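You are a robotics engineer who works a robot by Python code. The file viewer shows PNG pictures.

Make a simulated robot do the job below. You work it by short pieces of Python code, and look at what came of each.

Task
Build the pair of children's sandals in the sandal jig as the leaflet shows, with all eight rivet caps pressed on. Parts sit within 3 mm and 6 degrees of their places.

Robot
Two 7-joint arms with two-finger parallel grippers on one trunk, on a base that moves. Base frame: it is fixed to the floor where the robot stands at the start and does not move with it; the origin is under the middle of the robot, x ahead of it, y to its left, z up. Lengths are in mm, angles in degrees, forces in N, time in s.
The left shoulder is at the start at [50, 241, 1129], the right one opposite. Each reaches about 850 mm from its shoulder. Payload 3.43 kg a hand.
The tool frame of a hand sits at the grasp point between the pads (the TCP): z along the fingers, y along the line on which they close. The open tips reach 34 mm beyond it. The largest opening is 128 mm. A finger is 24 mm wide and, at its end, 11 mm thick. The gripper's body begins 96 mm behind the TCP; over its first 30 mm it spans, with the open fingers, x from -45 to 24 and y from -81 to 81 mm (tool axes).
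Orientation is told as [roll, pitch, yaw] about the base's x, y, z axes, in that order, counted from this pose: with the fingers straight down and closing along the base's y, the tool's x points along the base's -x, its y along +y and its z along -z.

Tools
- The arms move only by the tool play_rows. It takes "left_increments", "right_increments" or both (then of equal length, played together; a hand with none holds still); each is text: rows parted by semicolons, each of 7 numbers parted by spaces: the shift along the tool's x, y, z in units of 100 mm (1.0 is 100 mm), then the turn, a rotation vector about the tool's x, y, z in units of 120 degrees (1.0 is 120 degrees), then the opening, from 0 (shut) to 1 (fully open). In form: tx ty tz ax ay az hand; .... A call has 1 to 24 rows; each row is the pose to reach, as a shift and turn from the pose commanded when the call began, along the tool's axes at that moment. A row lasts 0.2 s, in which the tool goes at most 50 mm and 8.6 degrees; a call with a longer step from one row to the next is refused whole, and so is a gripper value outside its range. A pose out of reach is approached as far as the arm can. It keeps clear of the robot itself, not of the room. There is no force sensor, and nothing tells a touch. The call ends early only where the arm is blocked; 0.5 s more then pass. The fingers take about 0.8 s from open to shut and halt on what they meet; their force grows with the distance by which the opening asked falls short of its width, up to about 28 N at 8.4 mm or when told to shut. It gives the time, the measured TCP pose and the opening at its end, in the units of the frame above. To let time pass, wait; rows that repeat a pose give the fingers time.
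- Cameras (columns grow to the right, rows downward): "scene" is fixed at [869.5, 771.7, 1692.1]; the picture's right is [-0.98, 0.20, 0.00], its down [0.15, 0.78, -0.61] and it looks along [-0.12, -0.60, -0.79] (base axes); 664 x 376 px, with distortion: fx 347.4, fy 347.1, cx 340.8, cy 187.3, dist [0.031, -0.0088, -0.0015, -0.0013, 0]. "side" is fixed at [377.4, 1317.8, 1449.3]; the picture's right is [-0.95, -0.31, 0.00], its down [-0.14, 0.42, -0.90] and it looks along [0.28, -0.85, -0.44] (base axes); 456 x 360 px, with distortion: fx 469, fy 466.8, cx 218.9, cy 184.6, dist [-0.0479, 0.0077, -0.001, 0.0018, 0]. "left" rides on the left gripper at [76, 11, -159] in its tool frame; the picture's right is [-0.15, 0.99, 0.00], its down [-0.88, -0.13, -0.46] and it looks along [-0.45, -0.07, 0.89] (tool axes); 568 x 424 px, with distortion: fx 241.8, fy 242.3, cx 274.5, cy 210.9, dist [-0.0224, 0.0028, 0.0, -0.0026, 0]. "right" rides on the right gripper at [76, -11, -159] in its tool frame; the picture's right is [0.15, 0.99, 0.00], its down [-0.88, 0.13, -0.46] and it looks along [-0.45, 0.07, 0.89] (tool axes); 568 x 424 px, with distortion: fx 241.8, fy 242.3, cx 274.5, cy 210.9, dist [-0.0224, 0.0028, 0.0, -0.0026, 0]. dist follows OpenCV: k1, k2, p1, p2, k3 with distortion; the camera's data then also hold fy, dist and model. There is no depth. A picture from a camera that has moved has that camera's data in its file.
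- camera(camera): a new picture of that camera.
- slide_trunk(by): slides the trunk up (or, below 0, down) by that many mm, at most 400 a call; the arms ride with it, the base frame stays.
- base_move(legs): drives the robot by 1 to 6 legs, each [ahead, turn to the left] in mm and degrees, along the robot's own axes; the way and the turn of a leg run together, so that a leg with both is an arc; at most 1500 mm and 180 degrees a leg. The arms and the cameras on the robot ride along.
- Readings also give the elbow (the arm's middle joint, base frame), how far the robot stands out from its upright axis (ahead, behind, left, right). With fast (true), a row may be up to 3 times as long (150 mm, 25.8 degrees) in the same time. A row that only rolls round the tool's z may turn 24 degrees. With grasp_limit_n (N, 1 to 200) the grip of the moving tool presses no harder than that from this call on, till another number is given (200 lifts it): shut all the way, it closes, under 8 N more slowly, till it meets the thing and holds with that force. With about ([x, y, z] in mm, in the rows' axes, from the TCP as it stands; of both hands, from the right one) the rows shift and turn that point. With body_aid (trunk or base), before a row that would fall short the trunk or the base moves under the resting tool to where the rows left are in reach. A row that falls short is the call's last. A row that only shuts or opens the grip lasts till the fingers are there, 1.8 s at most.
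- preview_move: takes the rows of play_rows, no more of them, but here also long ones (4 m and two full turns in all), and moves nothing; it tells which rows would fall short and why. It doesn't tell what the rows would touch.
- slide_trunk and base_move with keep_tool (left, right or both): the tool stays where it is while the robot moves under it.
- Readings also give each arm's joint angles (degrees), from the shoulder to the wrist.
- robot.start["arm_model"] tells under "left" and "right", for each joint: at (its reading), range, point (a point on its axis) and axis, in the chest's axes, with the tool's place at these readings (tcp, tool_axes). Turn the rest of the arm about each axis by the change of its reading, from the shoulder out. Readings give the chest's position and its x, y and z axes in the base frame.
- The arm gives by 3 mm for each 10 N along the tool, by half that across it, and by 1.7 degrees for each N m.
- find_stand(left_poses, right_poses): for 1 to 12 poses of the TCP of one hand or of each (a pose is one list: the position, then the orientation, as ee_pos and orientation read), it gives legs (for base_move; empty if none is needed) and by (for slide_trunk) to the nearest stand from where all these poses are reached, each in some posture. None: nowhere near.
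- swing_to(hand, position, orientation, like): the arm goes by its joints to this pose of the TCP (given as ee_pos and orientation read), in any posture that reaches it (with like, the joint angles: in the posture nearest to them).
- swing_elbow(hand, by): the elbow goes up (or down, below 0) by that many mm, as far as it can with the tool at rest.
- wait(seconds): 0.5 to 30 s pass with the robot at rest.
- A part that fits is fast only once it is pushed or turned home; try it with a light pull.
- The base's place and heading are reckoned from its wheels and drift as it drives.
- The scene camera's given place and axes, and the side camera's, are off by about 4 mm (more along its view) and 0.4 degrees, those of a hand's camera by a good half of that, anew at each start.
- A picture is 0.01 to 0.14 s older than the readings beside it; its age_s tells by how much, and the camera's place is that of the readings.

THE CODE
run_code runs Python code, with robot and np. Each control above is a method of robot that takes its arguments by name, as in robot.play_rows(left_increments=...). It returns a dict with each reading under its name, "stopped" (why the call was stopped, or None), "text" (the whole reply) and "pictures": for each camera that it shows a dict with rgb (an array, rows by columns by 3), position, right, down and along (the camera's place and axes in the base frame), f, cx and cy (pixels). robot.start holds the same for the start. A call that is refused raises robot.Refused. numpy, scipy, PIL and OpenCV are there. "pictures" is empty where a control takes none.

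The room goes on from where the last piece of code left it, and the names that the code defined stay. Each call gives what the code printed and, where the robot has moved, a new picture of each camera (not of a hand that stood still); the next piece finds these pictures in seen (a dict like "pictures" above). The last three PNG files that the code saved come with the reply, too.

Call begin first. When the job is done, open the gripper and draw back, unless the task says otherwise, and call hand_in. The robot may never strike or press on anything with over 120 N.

Request:
begin()

```text
The code runs in /workdir/runs/start0.
t: 0.0
left_ee_pos: [431.6, 85.3, 1027.7]
left_orientation: [0.1, 0.0, 0.0]
left_opening: 128.3
left_joint angles: [108.1, 26.4, -88.2, 96.9, -72.6, 97.6, -108.0]
left_elbow: [324.8, 363.9, 1218.3]
right_ee_pos: [315.8, -196.9, 1082.8]
right_orientation: [0.2, -0.2, 0.0]
right_opening: 128.0
right_joint angles: [-17.8, 138.2, 46.7, 122.3, -41.8, 80.3, -124.2]
right_elbow: [136.1, -438.4, 1350.9]
trunk travel left (down, up): [-300.0, 101.0]
robot x, y, heading: [0.8, -3.2, -0.0]
stands out: [477.0, 280.0, 419.0, 508.0]
chest position: [-0.3, -0.0, 1128.4]
chest axes: [[1.0, 0.0, 0.0], [0.0, 1.0, 0.0], [0.0, 0.0, 1.0]]
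at 0 s; pictures: scene, right, left, side
```

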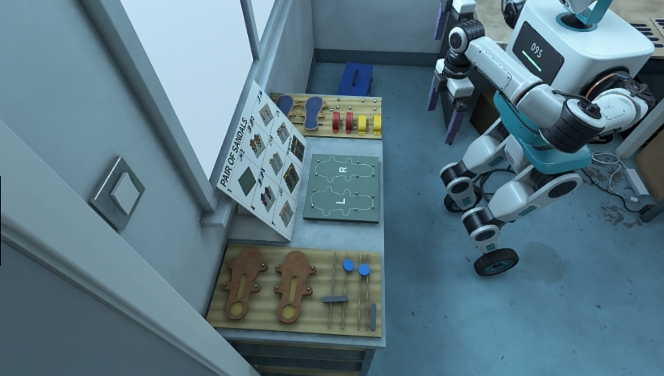

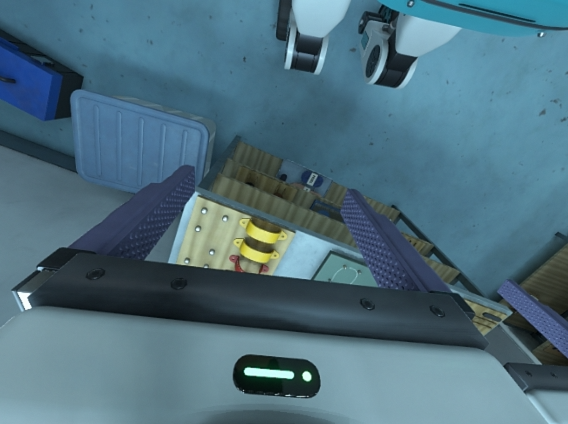

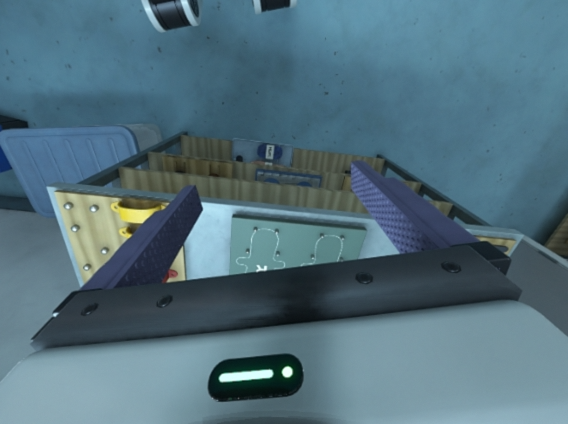

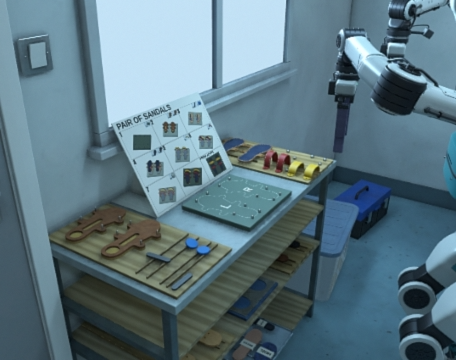

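```python
from PIL import Image
import cv2, os
print(robot.start.keys())
for k,v in robot.start.items():
    if k!='pictures': print(k, v)
for k,p in robot.start['pictures'].items():
    print(k,{a:b for a,b in p.items() if a!='rgb'})
def save(img,name,box=None,s=3):
    if box: img=img[box[1]:box[3],box[0]:box[2]]
    im=cv2.resize(img,None,fx=s,fy=s,interpolation=cv2.INTER_CUBIC)
    Image.fromarray(im).save(name)
P=robot.start['pictures']
save(P['scene']['rgb'],'a.png',(190,70,400,350),4)
save(P['side']['rgb'],'b.png',(40,80,350,320),4)
```

```text
dict_keys(['stopped', 'text', 't', 'left_ee_pos', 'left_orientation', 'left_opening', 'left_joint angles', 'left_elbow', 'right_ee_pos', 'right_orientation', 'right_opening', 'right_joint angles', 'right_elbow', 'trunk travel left (down, up)', 'robot x, y, heading', 'stands out', 'chest position', 'chest axes', 'pictures', 'arm_model'])
stopped None
text t: 0.0
left_ee_pos: [431.6, 85.3, 1027.7]
left_orientation: [0.1, 0.0, 0.0]
left_opening: 128.3
left_joint angles: [108.1, 26.4, -88.2, 96.9, -72.6, 97.6, -108.0]
left_elbow: [324.8, 363.9, 1218.3]
right_ee_pos: [315.8, -196.9, 1082.8]
right_orientation: [0.2, -0.2, 0.0]
right_opening: 128.0
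right_joint angles: [-17.8, 138.2, 46.7, 122.3, -41.8, 80.3, -124.2]
right_elbow: [136.1, -438.4, 1350.9]
trunk travel left (down, up): [-300.0, 101.0]
robot x, y, heading: [0.8, -3.2, -0.0]
stands out: [477.0, 280.0, 419.0, 508.0]
chest position: [-0.3, -0.0, 1128.4]
chest axes: [[1.0, 0.0, 0.0], [0.0, 1.0, 0.0], [0.0, 0.0, 1.0]]
t 0.0
left_ee_pos [431.6, 85.3, 1027.7]
left_orientation [0.1, 0.0, 0.0]
left_opening 128.3
left_joint angles [108.1, 26.4, -88.2, 96.9, -72.6, 97.6, -108.0]
left_elbow [324.8, 363.9, 1218.3]
right_ee_pos [315.8, -196.9, 1082.8]
right_orientation [0.2, -0.2, 0.0]
right_opening 128.0
right_joint angles [-17.8, 138.2, 46.7, 122.3, -41.8, 80.3, -124.2]
right_elbow [136.1, -438.4, 1350.9]
trunk travel left (down, up) [-300.0, 101.0]
robot x, y, heading [0.8, -3.2, -0.0]
stands out [477.0, 280.0, 419.0, 508.0]
chest position [-0.3, -0.0, 1128.4]
chest axes [[1.0, 0.0, 0.0], [0.0, 1.0, 0.0], [0.0, 0.0, 1.0]]
arm_model {'left': {'at': [108.09, 26.41, -88.22, 96.92, -72.63, 97.62, -107.99], 'range': [[-66.0, 170.0], [-23.0, 147.0], [-147.0, 147.0], [2.0, 144.0], [-164.0, 164.0], [-115.0, 115.0], [-172.0, 172.0]], 'point': [[50.0, 176.7, 0.0], [50.0, 241.1, 0.0], [129.2, 282.5, 25.9], [322.2, 361.1, 89.5], [369.6, 277.4, 108.2], [432.3, 85.1, 135.3], [432.3, 85.1, 80.3]], 'axis': [[0.0, -1.0, 0.0], [-0.3104, 0.0, 0.9506], [-0.8514, -0.4448, -0.278], [0.3234, -0.0278, -0.9458], [-0.3075, 0.9422, -0.1329], [0.9507, 0.3102, 0.0003], [-0.0004, 0.0003, 1.0]], 'slides': [False, False, False, False, False, False, False], 'tcp': [432.4, 85.1, -100.7], 'tool_axes': [[-1.0, -0.0015, -0.0004], [-0.0015, 1.0, -0.0003], [0.0004, -0.0003, -1.0]]}, 'right': {'at': [-17.76, 138.24, 46.71, 122.29, -41.77, 80.34, -124.25], 'range': [[-66.0, 170.0], [-23.0, 147.0], [-147.0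, 147.0], [2.0, 144.0], [-164.0, 164.0], [-115.0, 115.0], [-172.0, 172.0]], 'point': [[50.0, -176.8, 0.0], [50.0, -241.2, 0.0], [71.2, -303.1, 66.1], [136.5, -436.7, 225.3], [202.3, -364.0, 224.1], [315.6, -197.8, 190.2], [315.7, -197.7, 135.2]], 'axis': [[0.0, -1.0, 0.0], [-0.9524, 0.0, 0.305], [0.2275, -0.666, 0.7104], [-0.554, 0.5115, 0.6569], [0.5555, 0.8148, -0.166], [-0.8262, 0.5633, 0.0], [0.001, 0.0016, -1.0]], 'slides': [False, False, False, False, False, False, False], 'tcp': [315.8, -197.4, -45.8], 'tool_axes': [[-1.0, 0.0007, -0.001], [0.0007, 1.0, 0.0016], [0.001, 0.0016, -1.0]]}}
scene {'position': array([ 869.5,  771.7, 1692.1]), 'right': array([-0.9807,  0.1953,  0.    ]), 'down': array([ 0.1548,  0.7771, -0.61  ]), 'along': array([-0.1192, -0.5983, -0.7924]), 'f': 347.4, 'cx': 340.8, 'cy': 187.3, 'fy': 347.1, 'dist': array([ 0.031 , -0.0088, -0.0015, -0.0013,  0.    ]), 'model': 'radial', 'age_s': 0.038}
right {'position': array([ 238.7, -209.7, 1242.9]), 'right': array([-1.475e-01,  9.890e-01,  3.000e-04]), 'down': array([0.8798, 0.1311, 0.4568]), 'along': array([ 0.4518,  0.0677, -0.8896]), 'f': 241.8, 'cx': 274.5, 'cy': 210.9, 'fy': 242.3, 'dist': array([-0.0224,  0.0028,  0.    , -0.0026,  0.    ]), 'model': 'radial', 'age_s': 0.03}
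left {'position': array([ 356. ,   97.3, 1187.2]), 'right': array([ 0.1449,  0.9894, -0.0016]), 'down': array([ 0.8805, -0.1282,  0.4564]), 'along': array([ 0.4513, -0.0676, -0.8898]), 'f': 241.8, 'cx': 274.5, 'cy': 210.9, 'fy': 242.3, 'dist': array([-0.0224,  0.0028,  0.    , -0.0026,  0.    ]), 'model': 'radial', 'age_s': 0.047}
side {'position': array([ 377.4, 1317.8, 1449.3]), 'right': array([-0.9508, -0.3097,  0.    ]), 'down': array([-0.1359,  0.4172, -0.8986]), 'along': array([ 0.2783, -0.8544, -0.4388]), 'f': 469.0, 'cx': 218.9, 'cy': 184.6, 'fy': 466.8, 'dist': array([-0.0479,  0.0077, -0.001 ,  0.0018,  0.    ]), 'model': 'radial', 'age_s': 0.031}
at 0 s; pictures: a.png, b.png
```

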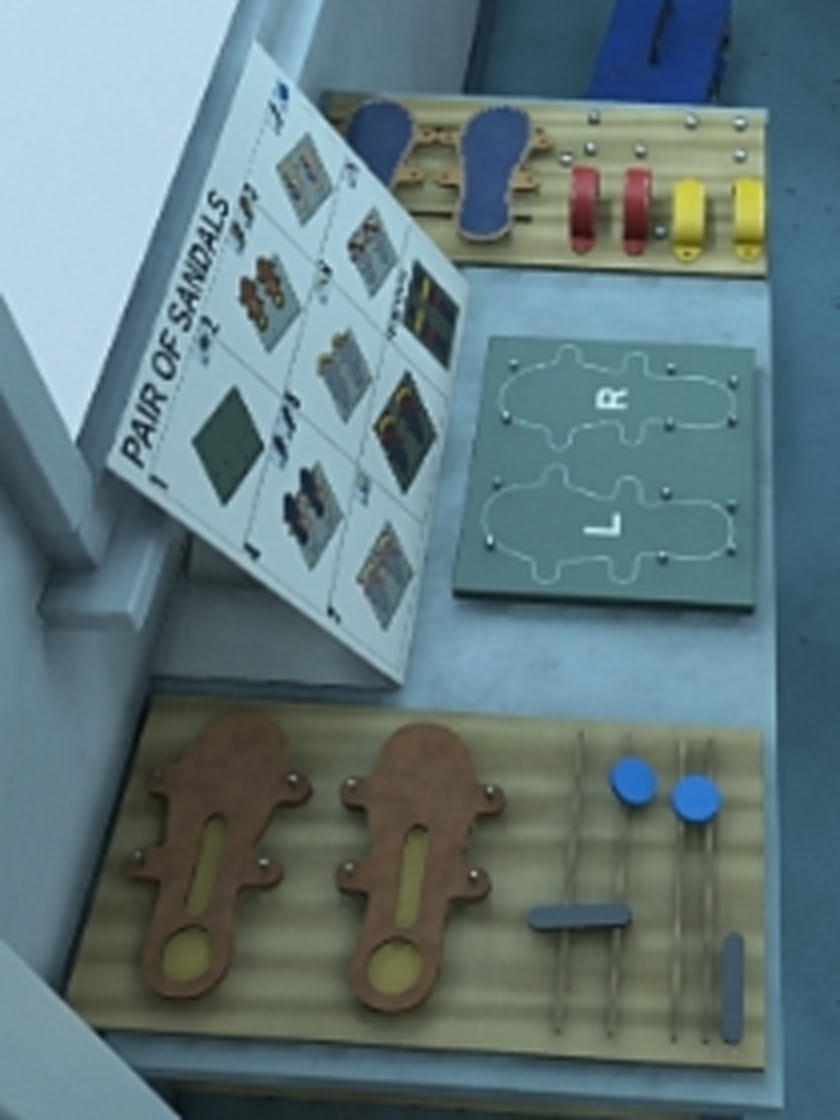

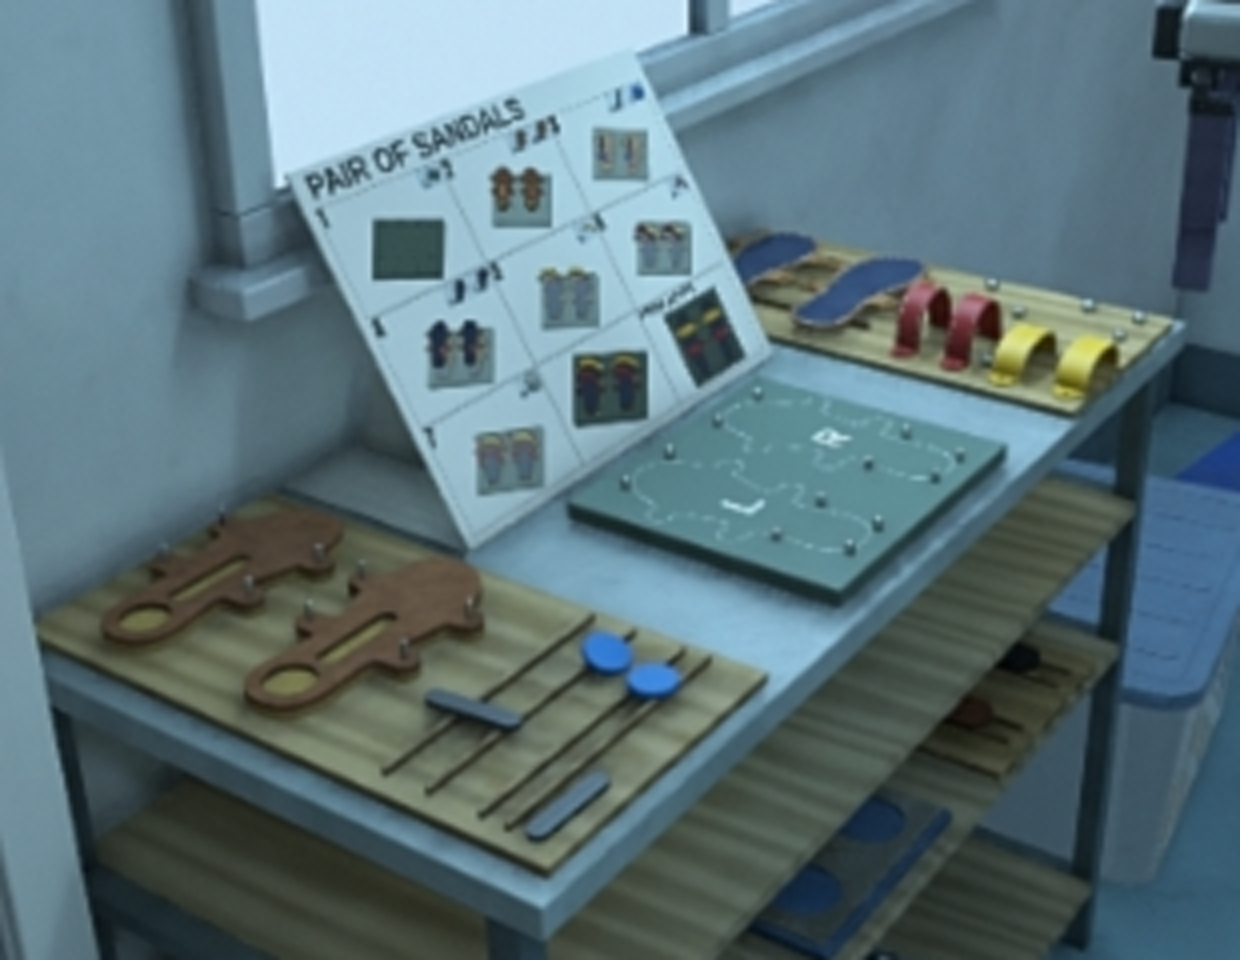

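```python
from scipy.spatial.transform import Rotation as Rot
from scipy.optimize import least_squares
np.set_printoptions(precision=2,suppress=True,linewidth=150)
R0=np.diag([-1.,1,-1])
def o2R(o): return Rot.from_euler('xyz',o,degrees=True).as_matrix()@R0
def R2o(R): return Rot.from_matrix(R@R0).as_euler('xyz',degrees=True)
def Kof(p): return np.array([[p['f'],0,p['cx']],[0,p['fy'],p['cy']],[0,0,1.]])
def camR(p):
    M=np.array([p['right'],p['down'],p['along']],float).T
    u,s,vt=np.linalg.svd(M); return u@vt
def ray(p,uv):
    uv=np.array(uv,float).reshape(-1,1,2)
    n=cv2.undistortPoints(uv,Kof(p),np.array(p['dist'],float)).reshape(-1,2)
    d=np.c_[n,np.ones(len(n))]@camR(p).T
    return d/np.linalg.norm(d,axis=1,keepdims=True)
def proj(p,X):
    X=np.array(X,float).reshape(-1,3)
    Xc=(X-p['position'])@camR(p)
    uv,_=cv2.projectPoints(Xc,np.zeros(3),np.zeros(3),Kof(p),np.array(p['dist'],float))
    return uv.reshape(-1,2)
def onz(p,uv,z):
    d=ray(p,uv); t=(z-p['position'][2])/d[:,2]
    return p['position']+d*t[:,None]
def tri(obs):
    A=np.zeros((3,3));b=np.zeros(3)
    for p,uv in obs:
        d=ray(p,uv)[0];M=np.eye(3)-np.outer(d,d);A+=M;b+=M@p['position']
    X=np.linalg.solve(A,b)
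    return X,[float(np.linalg.norm(proj(p,X)[0]-uv).round(1)) for p,uv in obs]
sc=lambda x,y:(190+(x+.5)/4-.5,70+(y+.5)/4-.5)
sd=lambda x,y:(40+(x+.5)/4-.5,80+(y+.5)/4-.5)
pairs={'jig FL':((455,594),(570,505)),'jig NL':((753,606),(838,592)),'jig NR':((754,348),(1006,446)),
'leaf BL':((402,685),(472,548)),'leaf TL':((107,463),(287,175)),'leaf TR':((257,40),(634,50)),'leaf BR':((468,280),(775,352)),
'tableNL':((783,1105),(545,908)),'trayL NL':((763,1066),(550,870)),'trayL NR':((763,731),(767,678)),'blue1':((633,782),(606,652)),'blue2':((696,798),(653,680)),
'trayR NL':((767,275),(1078,410)),'trayR NR':((767,110),(1175,320)),'trayL FL':((68,1010),(38,628))}
for k,(a,b) in pairs.items(): print(k,*tri([(P['scene'],sc(*a)),(P['side'],sd(*b))]))
```

```text
jig FL [868.67 171.59 770.42] [0.4, 0.4]
jig NL [643.64 228.66 769.75] [0.1, 0.1]
jig NR [572.69 -34.83 768.88] [0.3, 0.3]
leaf BL [918.86 238.72 760.91] [0.2, 0.3]
leaf TL [1064.22  200.9  1022.  ] [0.1, 0.1]
leaf TR [ 955.66 -219.43 1015.84] [0.1, 0.1]
leaf BR [ 811.35 -185.3   755.08] [0.0, 0.1]
tableNL [717.26 579.55 754.23] [0.3, 0.3]
trayL NL [724.14 555.99 760.5 ] [0.1, 0.1]
trayL NR [663.28 330.25 759.6 ] [0.6, 0.6]
blue1 [766.53 357.08 774.79] [0.1, 0.1]
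blue2 [725.92 377.99 774.93] [0.3, 0.3]
trayR NL [ 530.85 -133.34  760.33] [0.5, 0.6]
trayR NR [ 469.84 -366.64  760.2 ] [0.6, 0.6]
trayL FL [1155.3   433.41  761.4 ] [0.1, 0.1]
at 0 s; pictures: none, as the robot has not moved
```

```python
save(P['scene']['rgb'],'a.png',(400,0,664,300),4)
save(P['side']['rgb'],'b.png',(280,0,456,360),3)
print(onz(P['scene'],[(496,261),(474,266),(519,256)],85))
print(onz(P['side'],[(418,296),(415,355)],300),onz(P['side'],[(418,296),(415,355)],85))
print(tri([(P['right'],(312,55)),(P['scene'],(458,200))]))
import inspect
print([m for m in dir(robot) if not m.startswith('_')])
```

```text
[[ -41.95  166.56   85.  ]
 [  76.72  170.67   85.  ]
 [-167.44  163.28   85.  ]]
[[  93.72 -236.04  300.  ]
 [ 117.44   80.08  300.  ]] [[  40.65 -526.72   85.  ]
 [  68.81 -151.46   85.  ]]
(array([117.08, -94.95, 296.3 ]), [2.8, 1.8])
['Refused', 'start']
at 0 s; pictures: a.png, b.png
```

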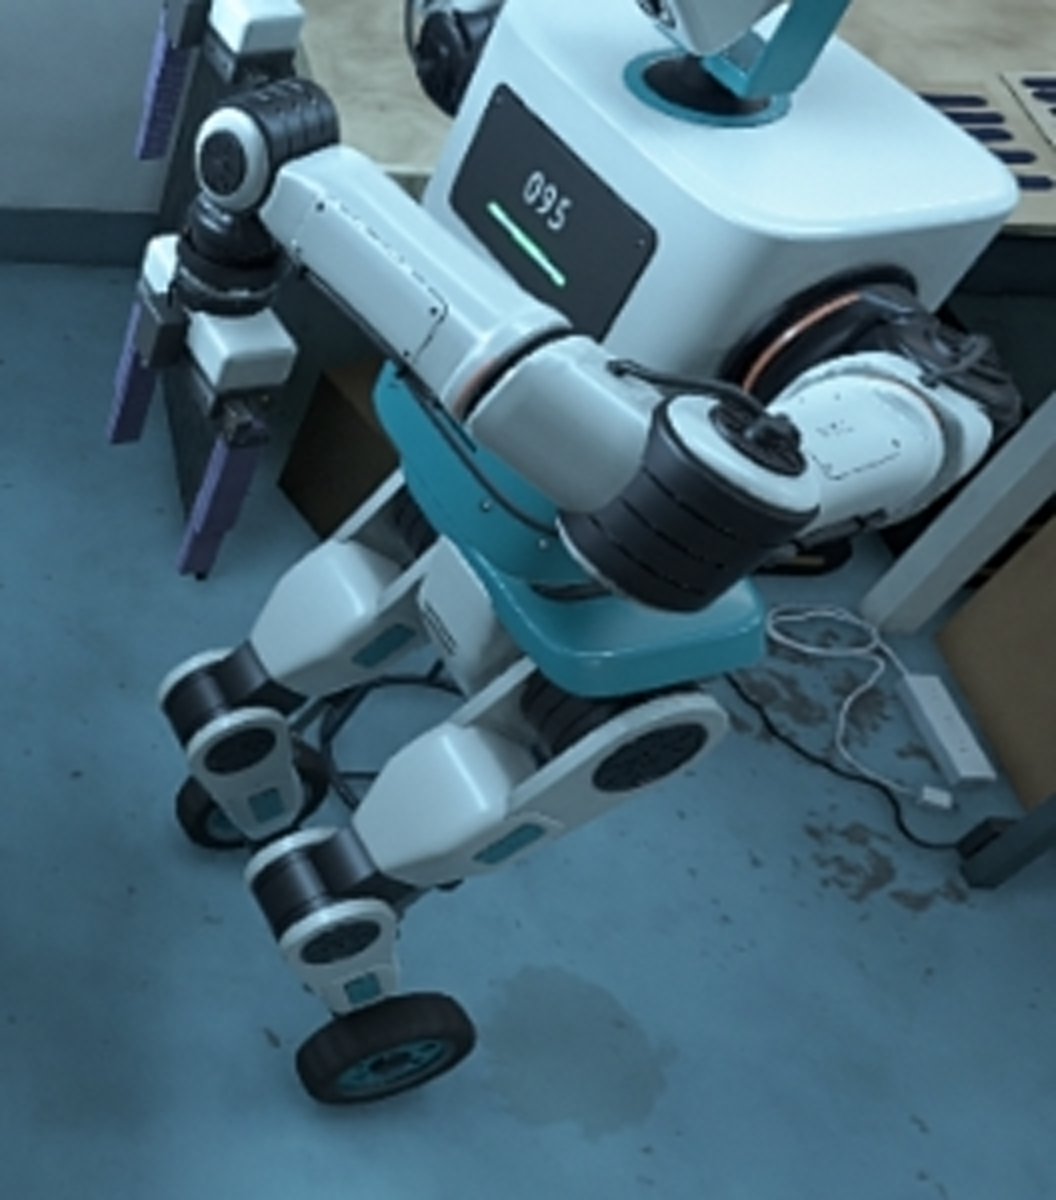

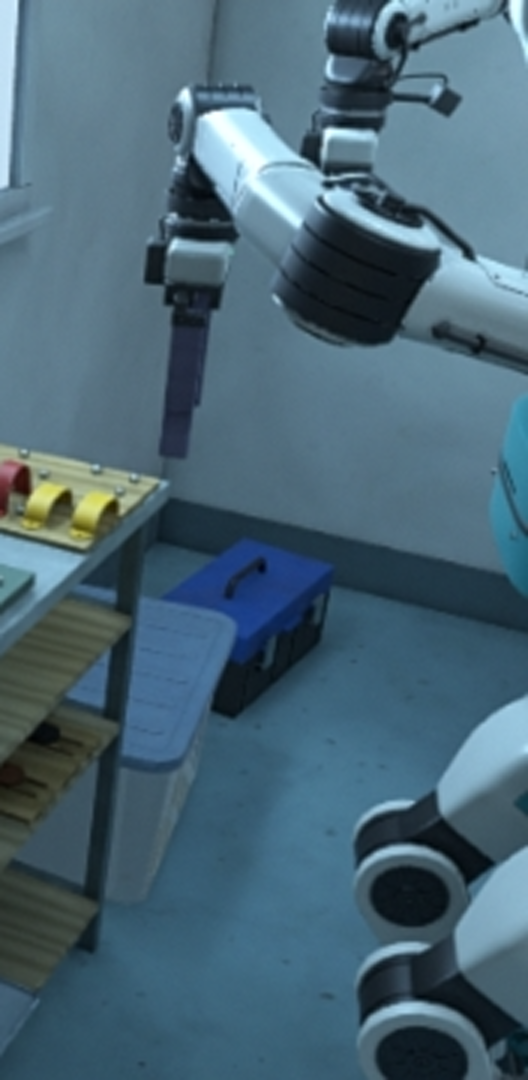

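```python
r=robot.base_move(legs=[[0,32.5],[338,0],[0,-47.2]])
print(r['text'])
```

```text
t: 6.0
left_ee_pos: [723.7, 157.6, 1027.7]
left_orientation: [0.0, 0.0, -13.8]
left_opening: 128.3
left_joint angles: [108.1, 26.4, -88.2, 96.8, -72.7, 97.7, -108.0]
left_elbow: [681.5, 448.6, 1221.0]
right_ee_pos: [540.9, -89.3, 1082.8]
right_orientation: [0.2, -0.1, -14.0]
right_opening: 128.0
right_joint angles: [-17.7, 138.2, 46.7, 122.4, -41.8, 80.3, -124.2]
right_elbow: [311.1, -278.6, 1353.1]
trunk travel left (down, up): [-300.0, 101.0]
robot x, y, heading: [283.6, 179.2, -13.8]
stands out: [478.0, 280.0, 419.0, 508.0]
chest position: [282.0, 178.7, 1128.2]
chest axes: [[0.9709, -0.2397, 0.0], [0.2397, 0.9709, -0.0002], [0.0001, 0.0002, 1.0]]
at 6 s; pictures: scene, right, left, side
```

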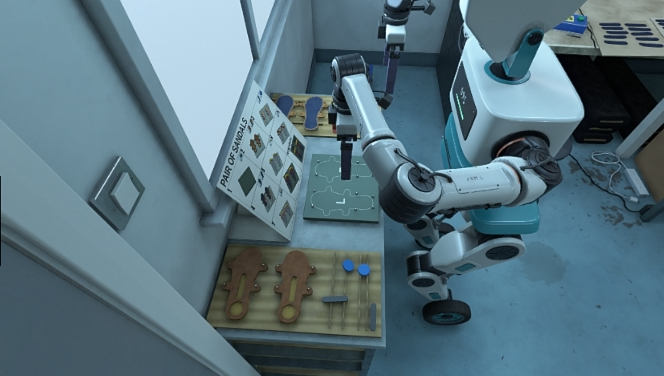

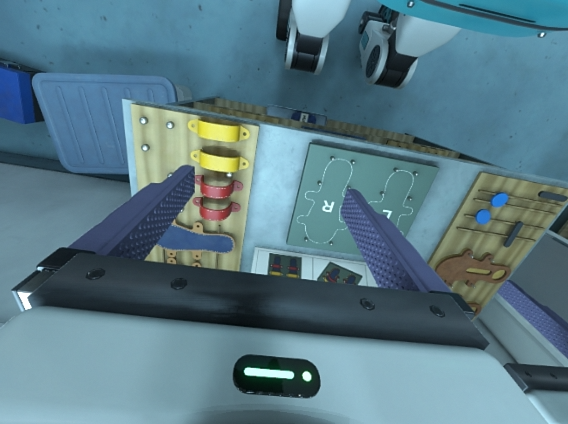

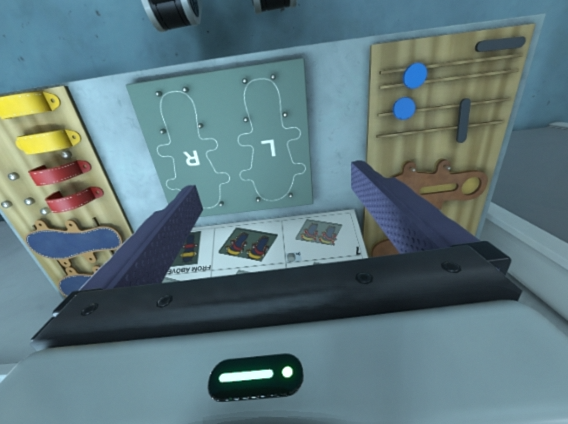

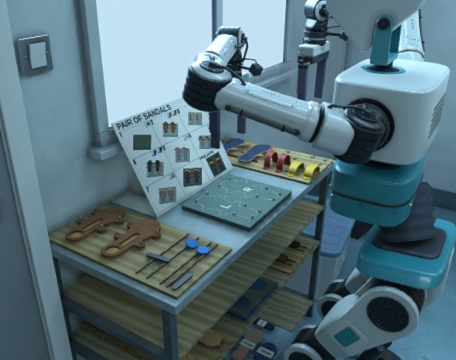

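```python
TH=-14.7
RB=Rot.from_euler('z',TH,degrees=True).as_matrix(); OB=np.array([720.7,68.4,0])
def b2w(p): return np.array(p,float)@RB.T+OB
def w2b(p): return (np.array(p,float)-OB)@RB
def Rb(yaw=0,pitch=0,roll=0):  # tool orientation in bench frame: lean first (bench-like axes), then yaw
    return Rot.from_euler('xyz',[roll,pitch,yaw],degrees=True).as_matrix()@R0
last=r
def meas(h,r=None):
    r=r or last
    return w2b(r[h+'_ee_pos']), RB.T@o2R(r[h+'_orientation'])
cmd={h:meas(h) for h in('left','right')}
grip={'left':1.0,'right':1.0}
def sync(h): cmd[h]=meas(h)
def mkrows(h,way,v,w,o0=None):
    p0,Q0=cmd[h]; p,Q=p0,Q0; rows=[]; o=grip[h]
    for (p1,Q1,o1) in way:
        p1=np.array(p1,float)
        rv=Rot.from_matrix(Q.T@Q1).as_rotvec()
        n=max(1,int(np.ceil(max(np.linalg.norm(p1-p)/v,np.degrees(np.linalg.norm(rv))/w)-1e-6)))
        for i in range(1,n+1):
            rows.append((p+(p1-p)*i/n,Q@Rot.from_rotvec(rv*i/n).as_matrix(),o1))
        p,Q=p1,Q1
    return rows
def fmt(h,rows):
    p0,Q0=cmd[h]
    return '; '.join(' '.join('%.5f'%x for x in [*(Q0.T@(p-p0)/100),*(np.degrees(Rot.from_matrix(Q0.T@Q).as_rotvec())/120),o]) for p,Q,o in rows)
def status(h):
    p,Q=meas(h); pc,Qc=cmd[h]
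    print(h,'pos',p,'err',p-pc,'rpy',R2o(Q),'angerr',np.degrees(Rot.from_matrix(Q@Qc.T).as_rotvec()),'open',last[h+'_opening'],'t',last['t'])
def play(h,rows,**kw):
    global last
    for i in range(0,len(rows),24):
        ch=rows[i:i+24]
        last=robot.play_rows(**{h+'_increments':fmt(h,ch)},**kw)
        cmd[h]=(ch[-1][0].copy(),ch[-1][1].copy()); grip[h]=ch[-1][2]
        if last['stopped'] or 'short' in last['text']:
            print('STOPPED',last['stopped'],'\n',last['text']); sync(h); raise RuntimeError('stopped')
    return last
def go(h,p=None,Q=None,o=None,v=40,w=7,hold=0,q=False,**kw):
    p=cmd[h][0] if p is None else np.array(p,float); Q=cmd[h][1] if Q is None else Q; o=grip[h] if o is None else o
    rows=mkrows(h,[(p,Q,o)],v,w); rows+= [rows[-1]]*hold
    play(h,rows,**kw)
    if not q: status(h)
    return last
def path(h,way,v=40,w=7,hold=0,**kw):
    way=[(x[0],x[1],x[2] if len(x)>2 else grip[h]) for x in way]
    rows=mkrows(h,way,v,w); rows+=[rows[-1]]*hold
    play(h,rows,**kw); status(h); return last
def prev(h,way):
    rows=[(np.array(x[0],float),x[1],1.0) for x in way]
    print(robot.preview_move(**{h+'_increments':fmt(h,rows)})['text'])
def toB(p):
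    q=dict(p); q['position']=w2b(p['position'])
    for k in('right','down','along'): q[k]=np.array(p[k])@RB
    return q
def cam(n):
    global last
    r=robot.camera(camera=n); q=toB(r['pictures'][n]); q['r']=r
    return q
CAMP={'left':np.array([76,11,-159.]),'right':np.array([76,-11,-159.])}
for h in cmd: status(h)
for k,(a,b) in pairs.items(): print(k,w2b(tri([(P['scene'],sc(*a)),(P['side'],sd(*b))])[0]))
print(w2b([283.6,179.2,0]))
print(robot.camera(camera='left')['text'])
prev('left',[([60,0,960],Rb(0,-45))])
```

```text
left pos [ -19.73   87.04 1027.7 ] err [0. 0. 0.] rpy [0.  0.  0.9] angerr [0. 0. 0.] open 128.3 t 6.0
right pos [-133.9  -198.16 1082.8 ] err [0. 0. 0.] rpy [ 0.2 -0.1  0.7] angerr [0. 0. 0.] open 128.0 t 6.0
jig FL [116.95 137.36 770.42]
jig NL [-115.2   135.46  769.75]
jig NR [-116.97 -137.41  768.88]
leaf BL [148.46 215.03 760.91]
leaf TL [ 298.65  215.33 1022.  ]
leaf TR [ 300.31 -218.78 1015.84]
leaf BR [ 152.06 -222.39  755.08]
tableNL [-133.03  493.54  754.23]
trayL NL [-120.4   472.51  760.5 ]
trayL NR [-121.99  238.71  759.6 ]
blue1 [-28.92 290.86 774.79]
blue2 [-73.52 300.78 774.93]
trayR NL [-132.44 -243.31  760.33]
trayR NR [-132.26 -484.46  760.2 ]
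trayL FL [327.75 463.34 761.4 ]
[-450.91   -3.74    0.  ]
taken
every row is in reach
at 6 s; pictures: scene, side
```

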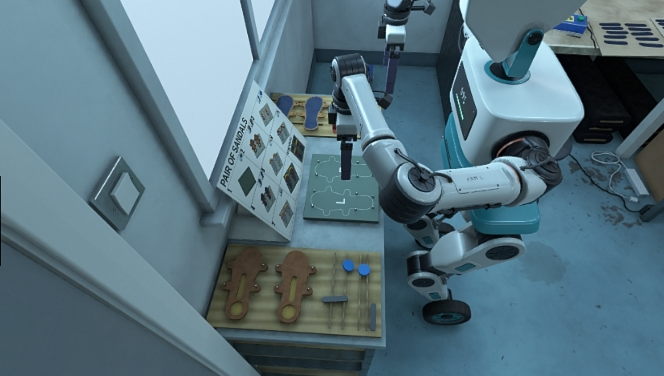

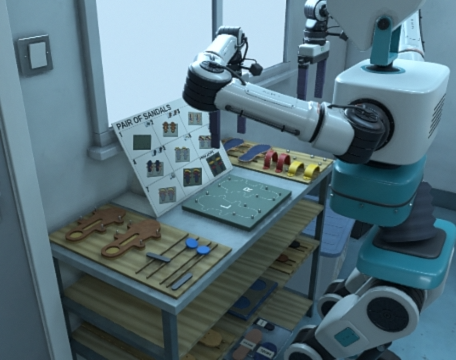

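```python
go('left',[100,0,975],Rb(0,-48))
c=cam('left')
def rectify(c,O,ex,ey,w,h,s,interp=cv2.INTER_CUBIC):
    # O: top-left; ex: right; ey: down; w,h in mm; s px/mm
    xs=(np.arange(int(w*s))+.5)/s; ys=(np.arange(int(h*s))+.5)/s
    X=np.array(O,float)+xs[None,:,None]*np.array(ex,float)+ys[:,None,None]*np.array(ey,float)
    Xc=(X-c['position'])@camR(c)
    x=Xc[...,0]/Xc[...,2]; y=Xc[...,1]/Xc[...,2]; k1,k2,p1,p2,k3=c['dist']; r2=x*x+y*y
    rad=1+k1*r2+k2*r2*r2
    xd=x*rad+2*p1*x*y+p2*(r2+2*x*x); yd=y*rad+p1*(r2+2*y*y)+2*p2*x*y
    mx=(xd*c['f']+c['cx']).astype(np.float32); my=(yd*c['fy']+c['cy']).astype(np.float32)
    mx[Xc[...,2]<=0]=-10
    return cv2.remap(c['rgb'],mx,my,interp)
LD=np.array([-150,0,-261.]);LD/=np.linalg.norm(LD)
def leaf(c,x0=-10,y0=-10,w=460,h=325,s=3): return rectify(c,np.array([299.5,217,1019])+x0*np.array([0,-1,0])+y0*LD,[0,-1,0],LD,w,h,s)
Image.fromarray(leaf(c)).save('a.png')
```

```text
left pos [ 99.18  -0.14 976.9 ] err [-0.82 -0.14  1.9 ] rpy [ -0.2 -48.2   0.3] angerr [-0.13 -0.2   0.15] open 128.3 t 7.8
at 8 s; pictures: scene, left, side, a.png
```

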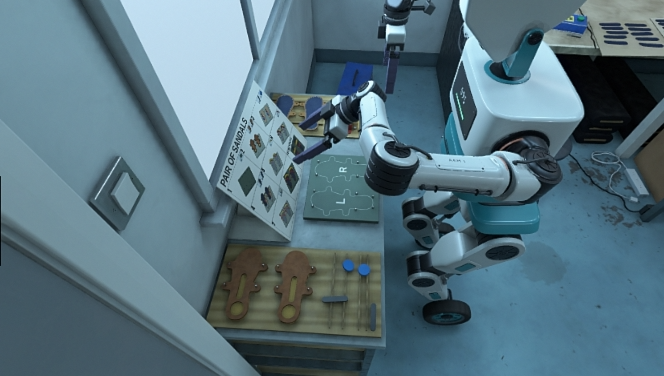

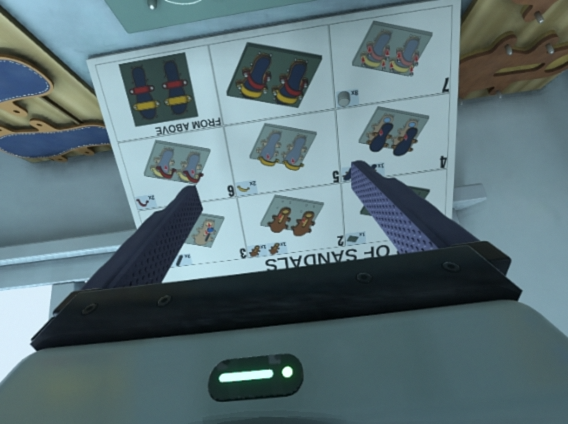

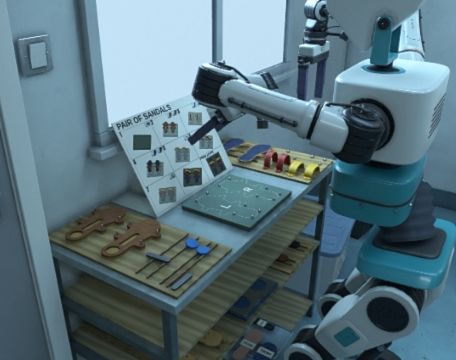

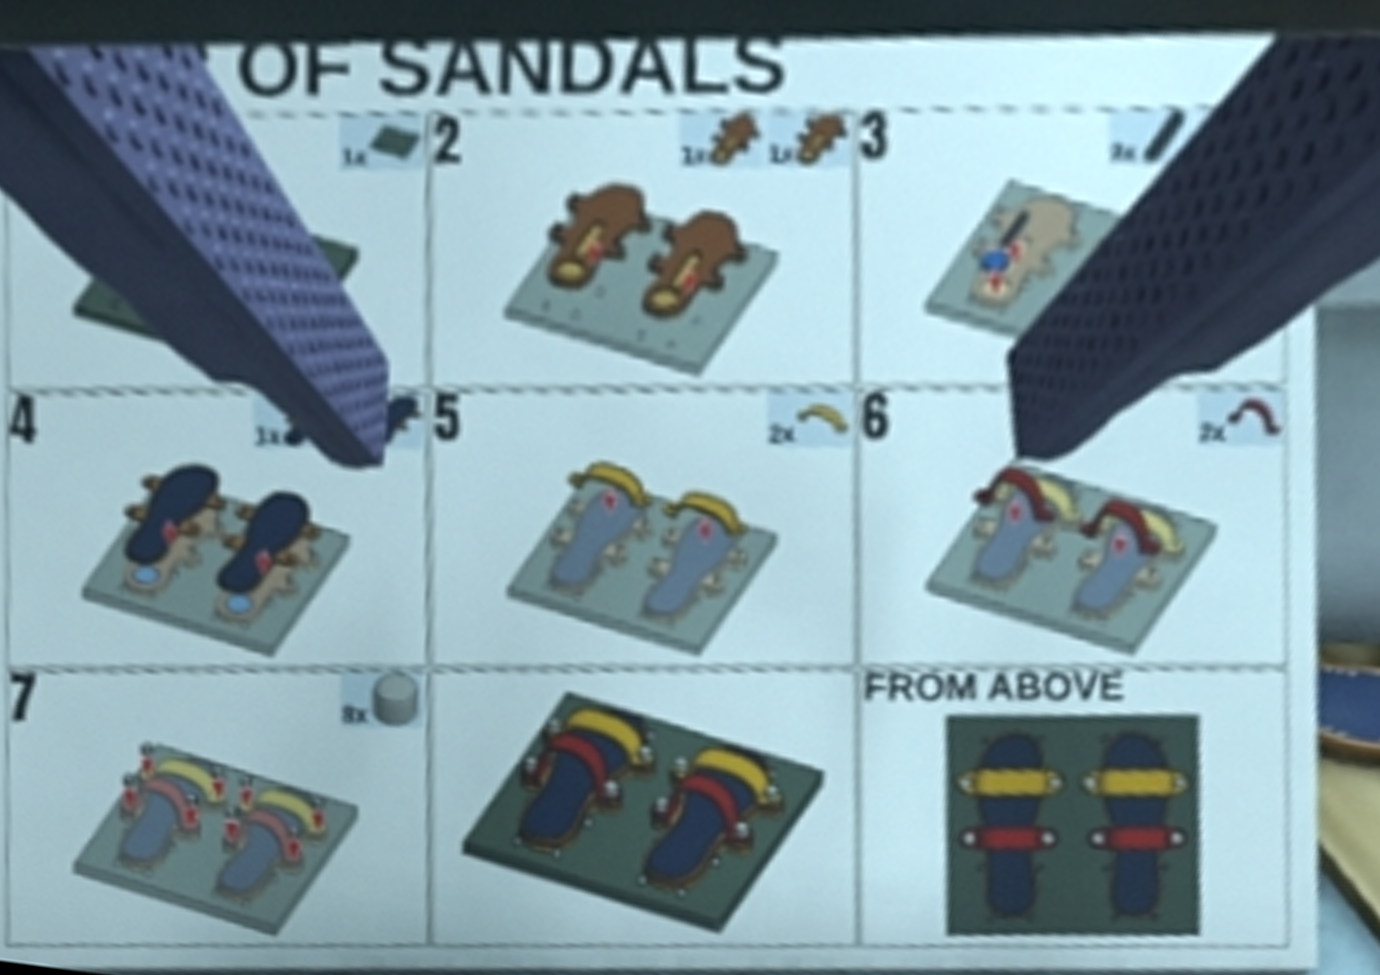

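```python
go('left',[170,140,1030],Rb(0,-45))
c=cam('left')
Image.fromarray(leaf(c,-10,-10,230,230,5)).save('a.png')
path('right',[([-100,-170,1082],Rb(0,-10)),([170,-130,1030],Rb(0,-45))])
c=cam('right')
Image.fromarray(leaf(c,220,-10,230,230,5)).save('b.png')
```

```text
left pos [ 166.8   138.56 1030.9 ] err [-3.2  -1.44  0.9 ] rpy [ -0.1 -45.3  -0. ] angerr [-0.07 -0.3  -0.07] open 128.3 t 9.3
STOPPED None 
 t: 11.5
left_ee_pos: [917.5, 159.8, 1032.0]
left_orientation: [-0.1, -44.8, -14.7]
left_opening: 128.3
left_joint angles: [109.9, 33.9, -102.9, 100.1, -116.7, 68.0, -106.9]
left_elbow: [674.2, 490.3, 1213.2]
right_ee_pos: [840.2, -99.1, 1033.9]
right_orientation: [0.3, -43.6, -14.7]
right_opening: 128.0
right_joint angles: [-66.2, 146.8, 73.6, 101.7, -113.5, 68.1, -103.9]
right_elbow: [479.3, -275.8, 1229.5]
right hand out of reach, approached as far as the arm can: row 9 (row 9: joint 1, 2 at its end (1 is at the shoulder); short by 11.0 mm and 1.0 degrees)
right joints allow a turn about the tool's z of: [270.0, -60.0]
trunk travel left (down, up): [-300.0, 101.0]
robot x, y, heading: [283.5, 179.1, -13.8]
stands out: [653.0, 280.0, 463.0, 461.0]
chest position: [281.6, 178.0, 1129.0]
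chest axes: [[0.9707, -0.2401, 0.0005], [0.2401, 0.9707, 0.0], [-0.0004, 0.0001, 1.0]]
Traceback (most recent call last):
  File "code7", line 5, in <module>
    path('right',[([-100,-170,1082],Rb(0,-10)),([170,-130,1030],Rb(0,-45))])
    ~~~~^^^^^^^^^^^^^^^^^^^^^^^^^^^^^^^^^^^^^^^^^^^^^^^^^^^^^^^^^^^^^^^^^^^^
  File "code5", line 49, in path
    play(h,rows,**kw); status(h); return last
    ~~~~^^^^^^^^^^^^^
  File "code5", line 38, in play
    print('STOPPED',last['stopped'],'\n',last['text']); sync(h); raise RuntimeError('stopped')
                                                                 ^^^^^^^^^^^^^^^^^^^^^^^^^^^^^
RuntimeError: stopped
at 11 s; pictures: scene, right, left, side, a.png
```

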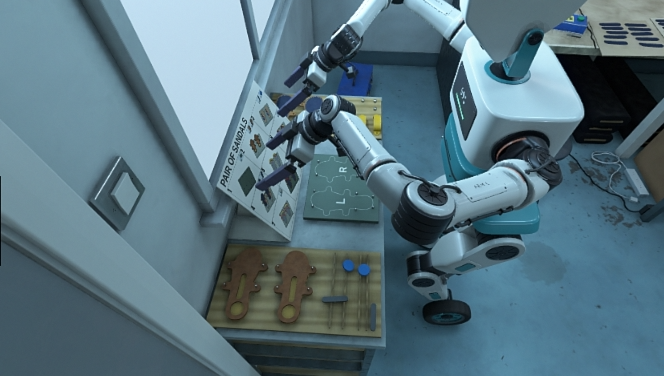

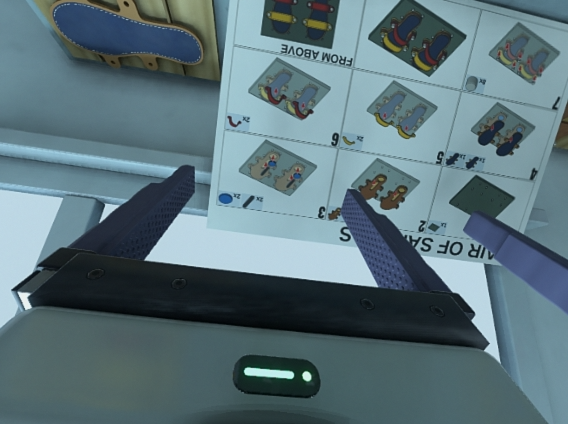

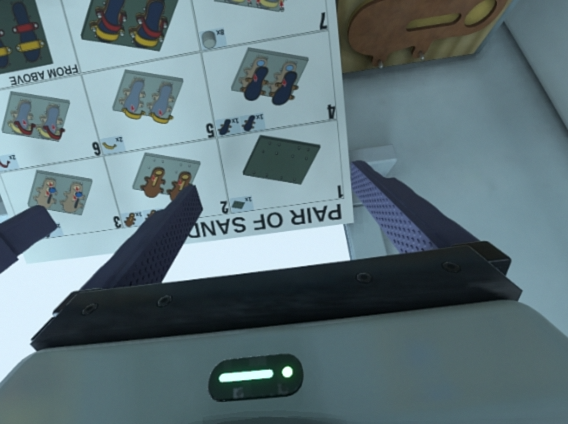

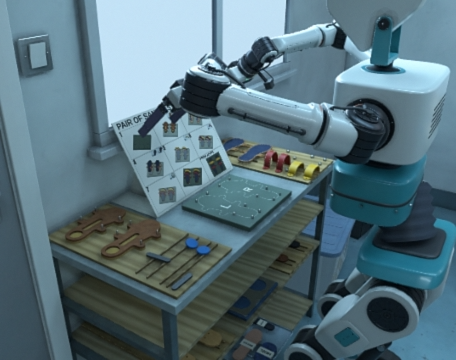

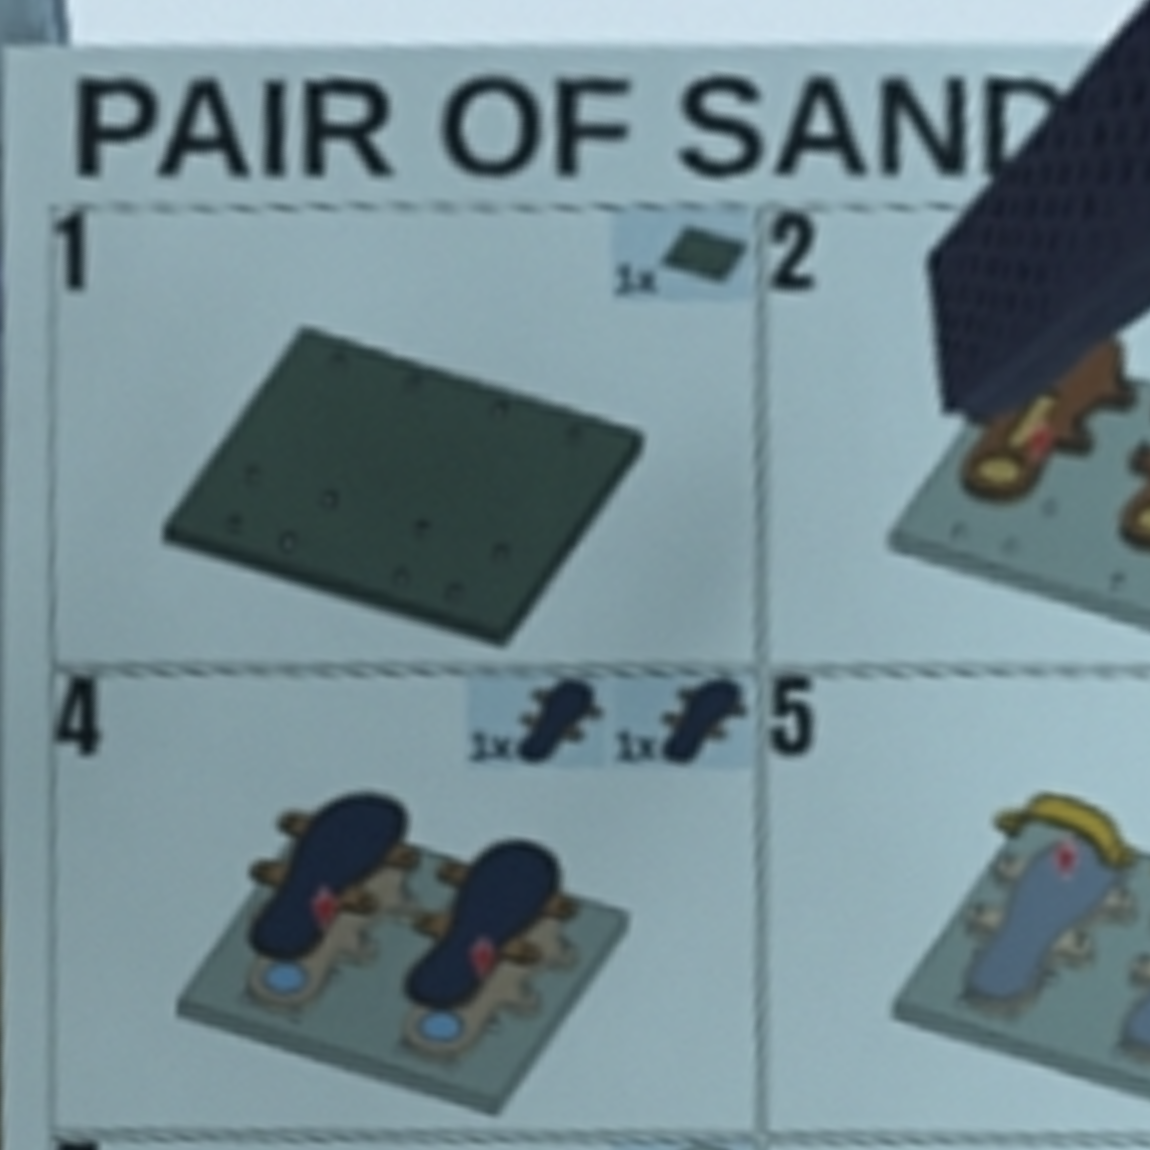

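```python
c=cam('right')
Image.fromarray(leaf(c,220,-10,230,230,5)).save('b.png')
Image.fromarray(leaf(c,130,200,310,110,4)).save('a.png')
AM=robot.start['arm_model']
def fk(h,q,full=False):
    m=AM[h]; T=np.eye(4); pts=[]
    for i in range(7):
        a=np.array(m['axis'][i]);a=a/np.linalg.norm(a); p=np.array(m['point'][i])
        pts.append(T[:3,:3]@p+T[:3,3])
        Ri=Rot.from_rotvec(a*np.radians(q[i]-m['at'][i])).as_matrix()
        Ti=np.eye(4);Ti[:3,:3]=Ri;Ti[:3,3]=p-Ri@p; T=T@Ti
    pos=T[:3,:3]@np.array(m['tcp'])+T[:3,3]; Q=T[:3,:3]@np.array(m['tool_axes']).T
    return (pos,Q,np.array(pts)) if full else (pos,Q)
def chest(r=None):
    r=r or last
    return w2b(r['chest position']), RB.T@np.array(r['chest axes']).T
def fkb(h,q):
    cp,cR=chest(); p,Q,pts=fk(h,q,True); return cp+cR@p,cR@Q,pts@cR.T+cp
for h in cmd:
    p,Q,pts=fkb(h,last[h+'_joint angles']); print(p,R2o(Q),meas(h)[0],pts[3],w2b(last[h+'_elbow']))
def ik(h,p,Q,q0,reg=0.02,ch=None):
    cp,cR=ch or chest(); pt=cR.T@(np.array(p,float)-cp); Qt=cR.T@Q
    rg=np.array(AM[h]['range'])
    def f(q):
        a,B=fk(h,q); return np.r_[a-pt,300*Rot.from_matrix(B@Qt.T).as_rotvec(),reg*(q-q0)]
    s=least_squares(f,np.clip(q0,rg[:,0]+2.1,rg[:,1]-2.1),bounds=(rg[:,0]+2,rg[:,1]-2))
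    return s.x,np.linalg.norm(s.fun[:6])
rng=np.random.default_rng(0)
for i in range(14):
    rg=np.array(AM['right']['range']); q,e=ik('right',[-20,-200,1000],Rb(),rng.uniform(rg[:,0],rg[:,1]),0.001)
    if e<1: print(q,fkb('right',q)[2][3])
```

```text
[ 165.65  138.26 1032.49] [ -0.09 -44.95  -0.04] [ 167.16  138.35 1032.  ] [-154.53  396.66 1216.17] [-152.04  396.29 1213.2 ]
[ 156.93 -131.1  1034.54] [  0.2  -43.68   0.15] [ 158.09 -131.69 1033.9 ] [-147.89 -395.96 1232.95] [-146.15 -394.19 1229.5 ]
[ -52.62  137.58   62.27  106.62  -64.42   82.25 -123.44] [-199.53 -439.01 1267.98]
[  88.71   43.96  -68.4   106.6   -84.75  110.11 -115.8 ] [-160.32 -444.38 1131.29]
[ 120.4    44.56 -108.64  106.6   -68.68   87.45 -121.18] [-191.29 -446.99 1242.16]
[  85.15   42.8   -63.76  106.59   93.24 -113.     64.43] [-156.99 -439.99 1117.78]
[-39.89 145.    44.6  106.61 126.28 -71.28  49.83] [-218.01 -409.53 1321.03]
[  85.15   42.8   -63.76  106.59   93.24 -113.     64.43] [-156.99 -439.99 1117.78]
at 11 s; pictures: b.png, a.png
```

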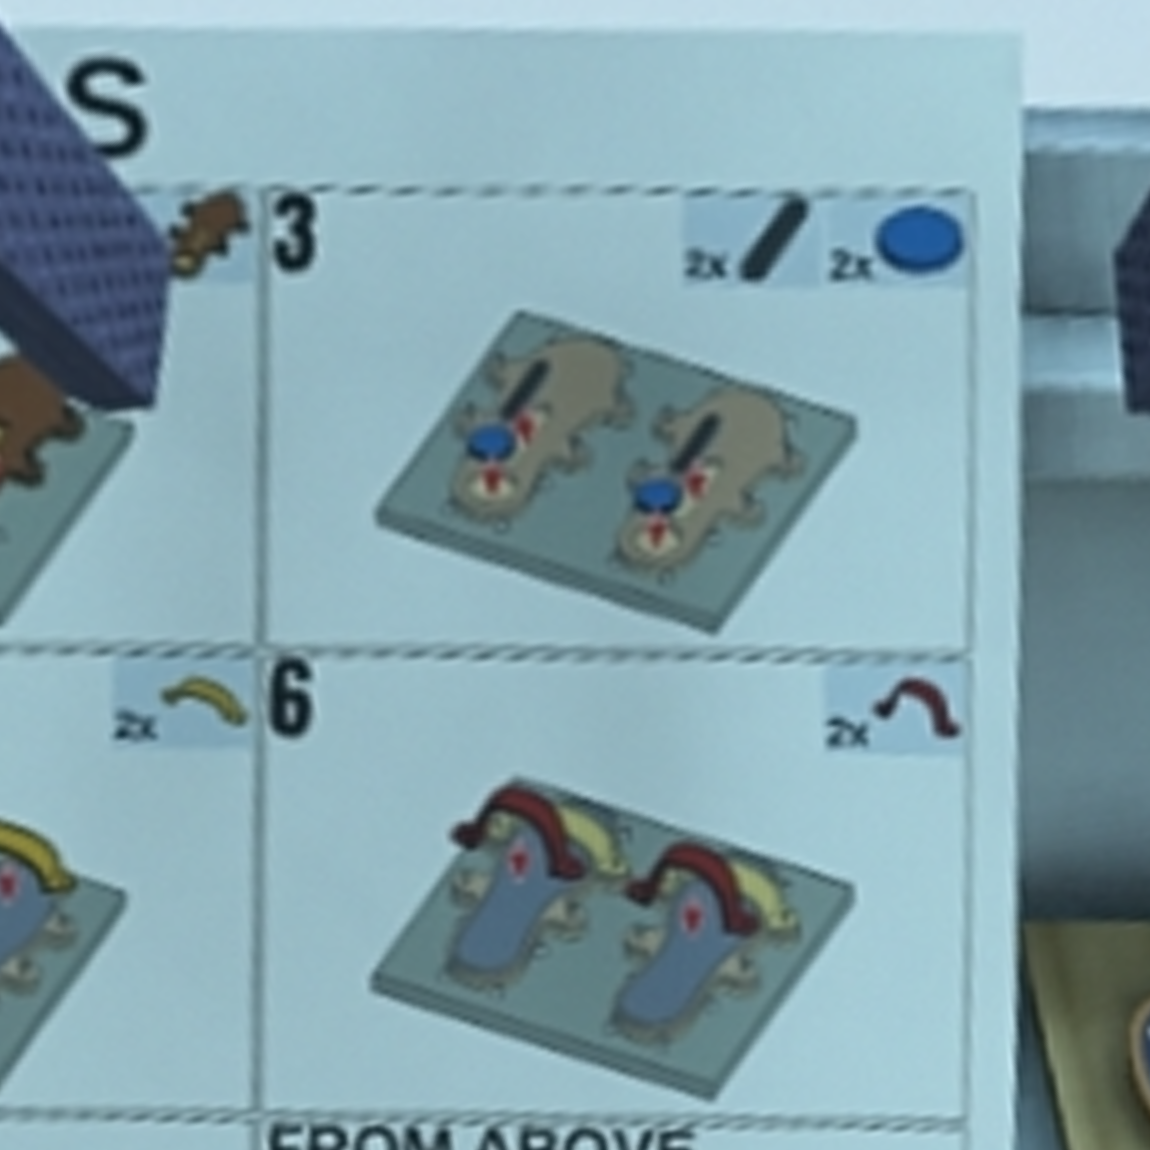

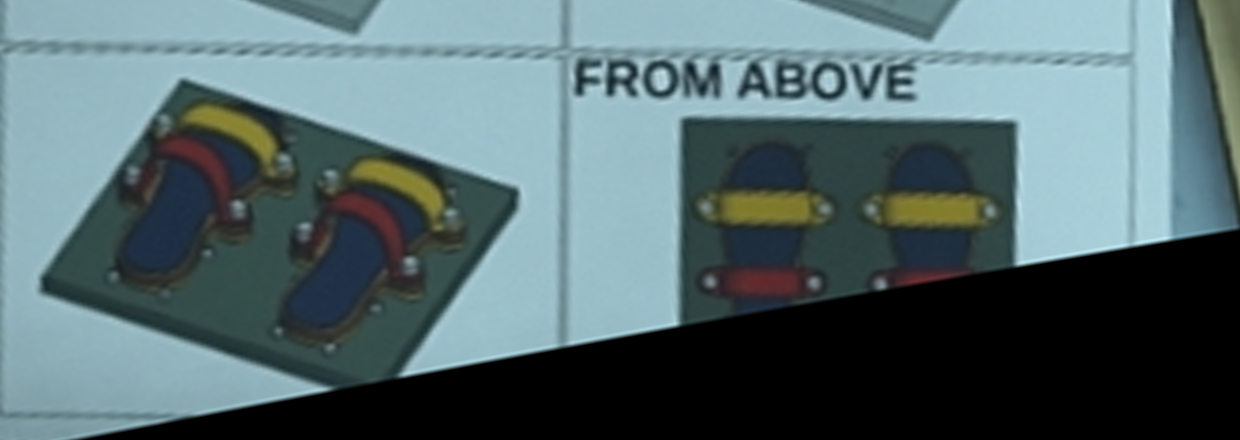

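```python
go('left',[-20,200,1030],Rb(0,0))
go('right',[-130,-300,1100],Rb(0,0))
def swing(h,p,Q,like=None):
    global last
    kw={} if like is None else {'like':[float(x) for x in like]}
    last=robot.swing_to(hand=h,position=[float(x) for x in b2w(p)],orientation=[float(x) for x in R2o(RB@Q)],**kw)
    sync(h); print(last['stopped'],last[h+'_joint angles']); status(h)
q,e=ik('right',[-100,-300,1050],Rb(),np.array([110,40,-100,110,-70,95,-118.])); print(q,e)
try: swing('right',[-100,-300,1050],Rb(),q)
except robot.Refused as ex: print(ex)
```

```text
left pos [ -22.22  197.42 1030.8 ] err [-2.22 -2.58  0.8 ] rpy [ 0.  -0.1 -0.1] angerr [-0.  -0.1 -0.1] open 128.3 t 13.4
right pos [-128.4  -300.31 1095.9 ] err [ 1.6  -0.31 -4.1 ] rpy [ 0.1 -0.1  0.3] angerr [ 0.1 -0.1  0.3] open 128.0 t 15.6
[ 120.84   68.06  -93.19  119.36  -66.94  106.15 -124.91] 0.0037356490460815576
None [118.0, 68.0, -89.7, 119.0, -67.0, 107.5, -124.5]
right pos [-100.92 -300.24 1050.5 ] err [0. 0. 0.] rpy [0.2 0.4 0.1] angerr [0. 0. 0.] open 128.0 t 21.0
at 21 s; pictures: scene, right, left, side
```

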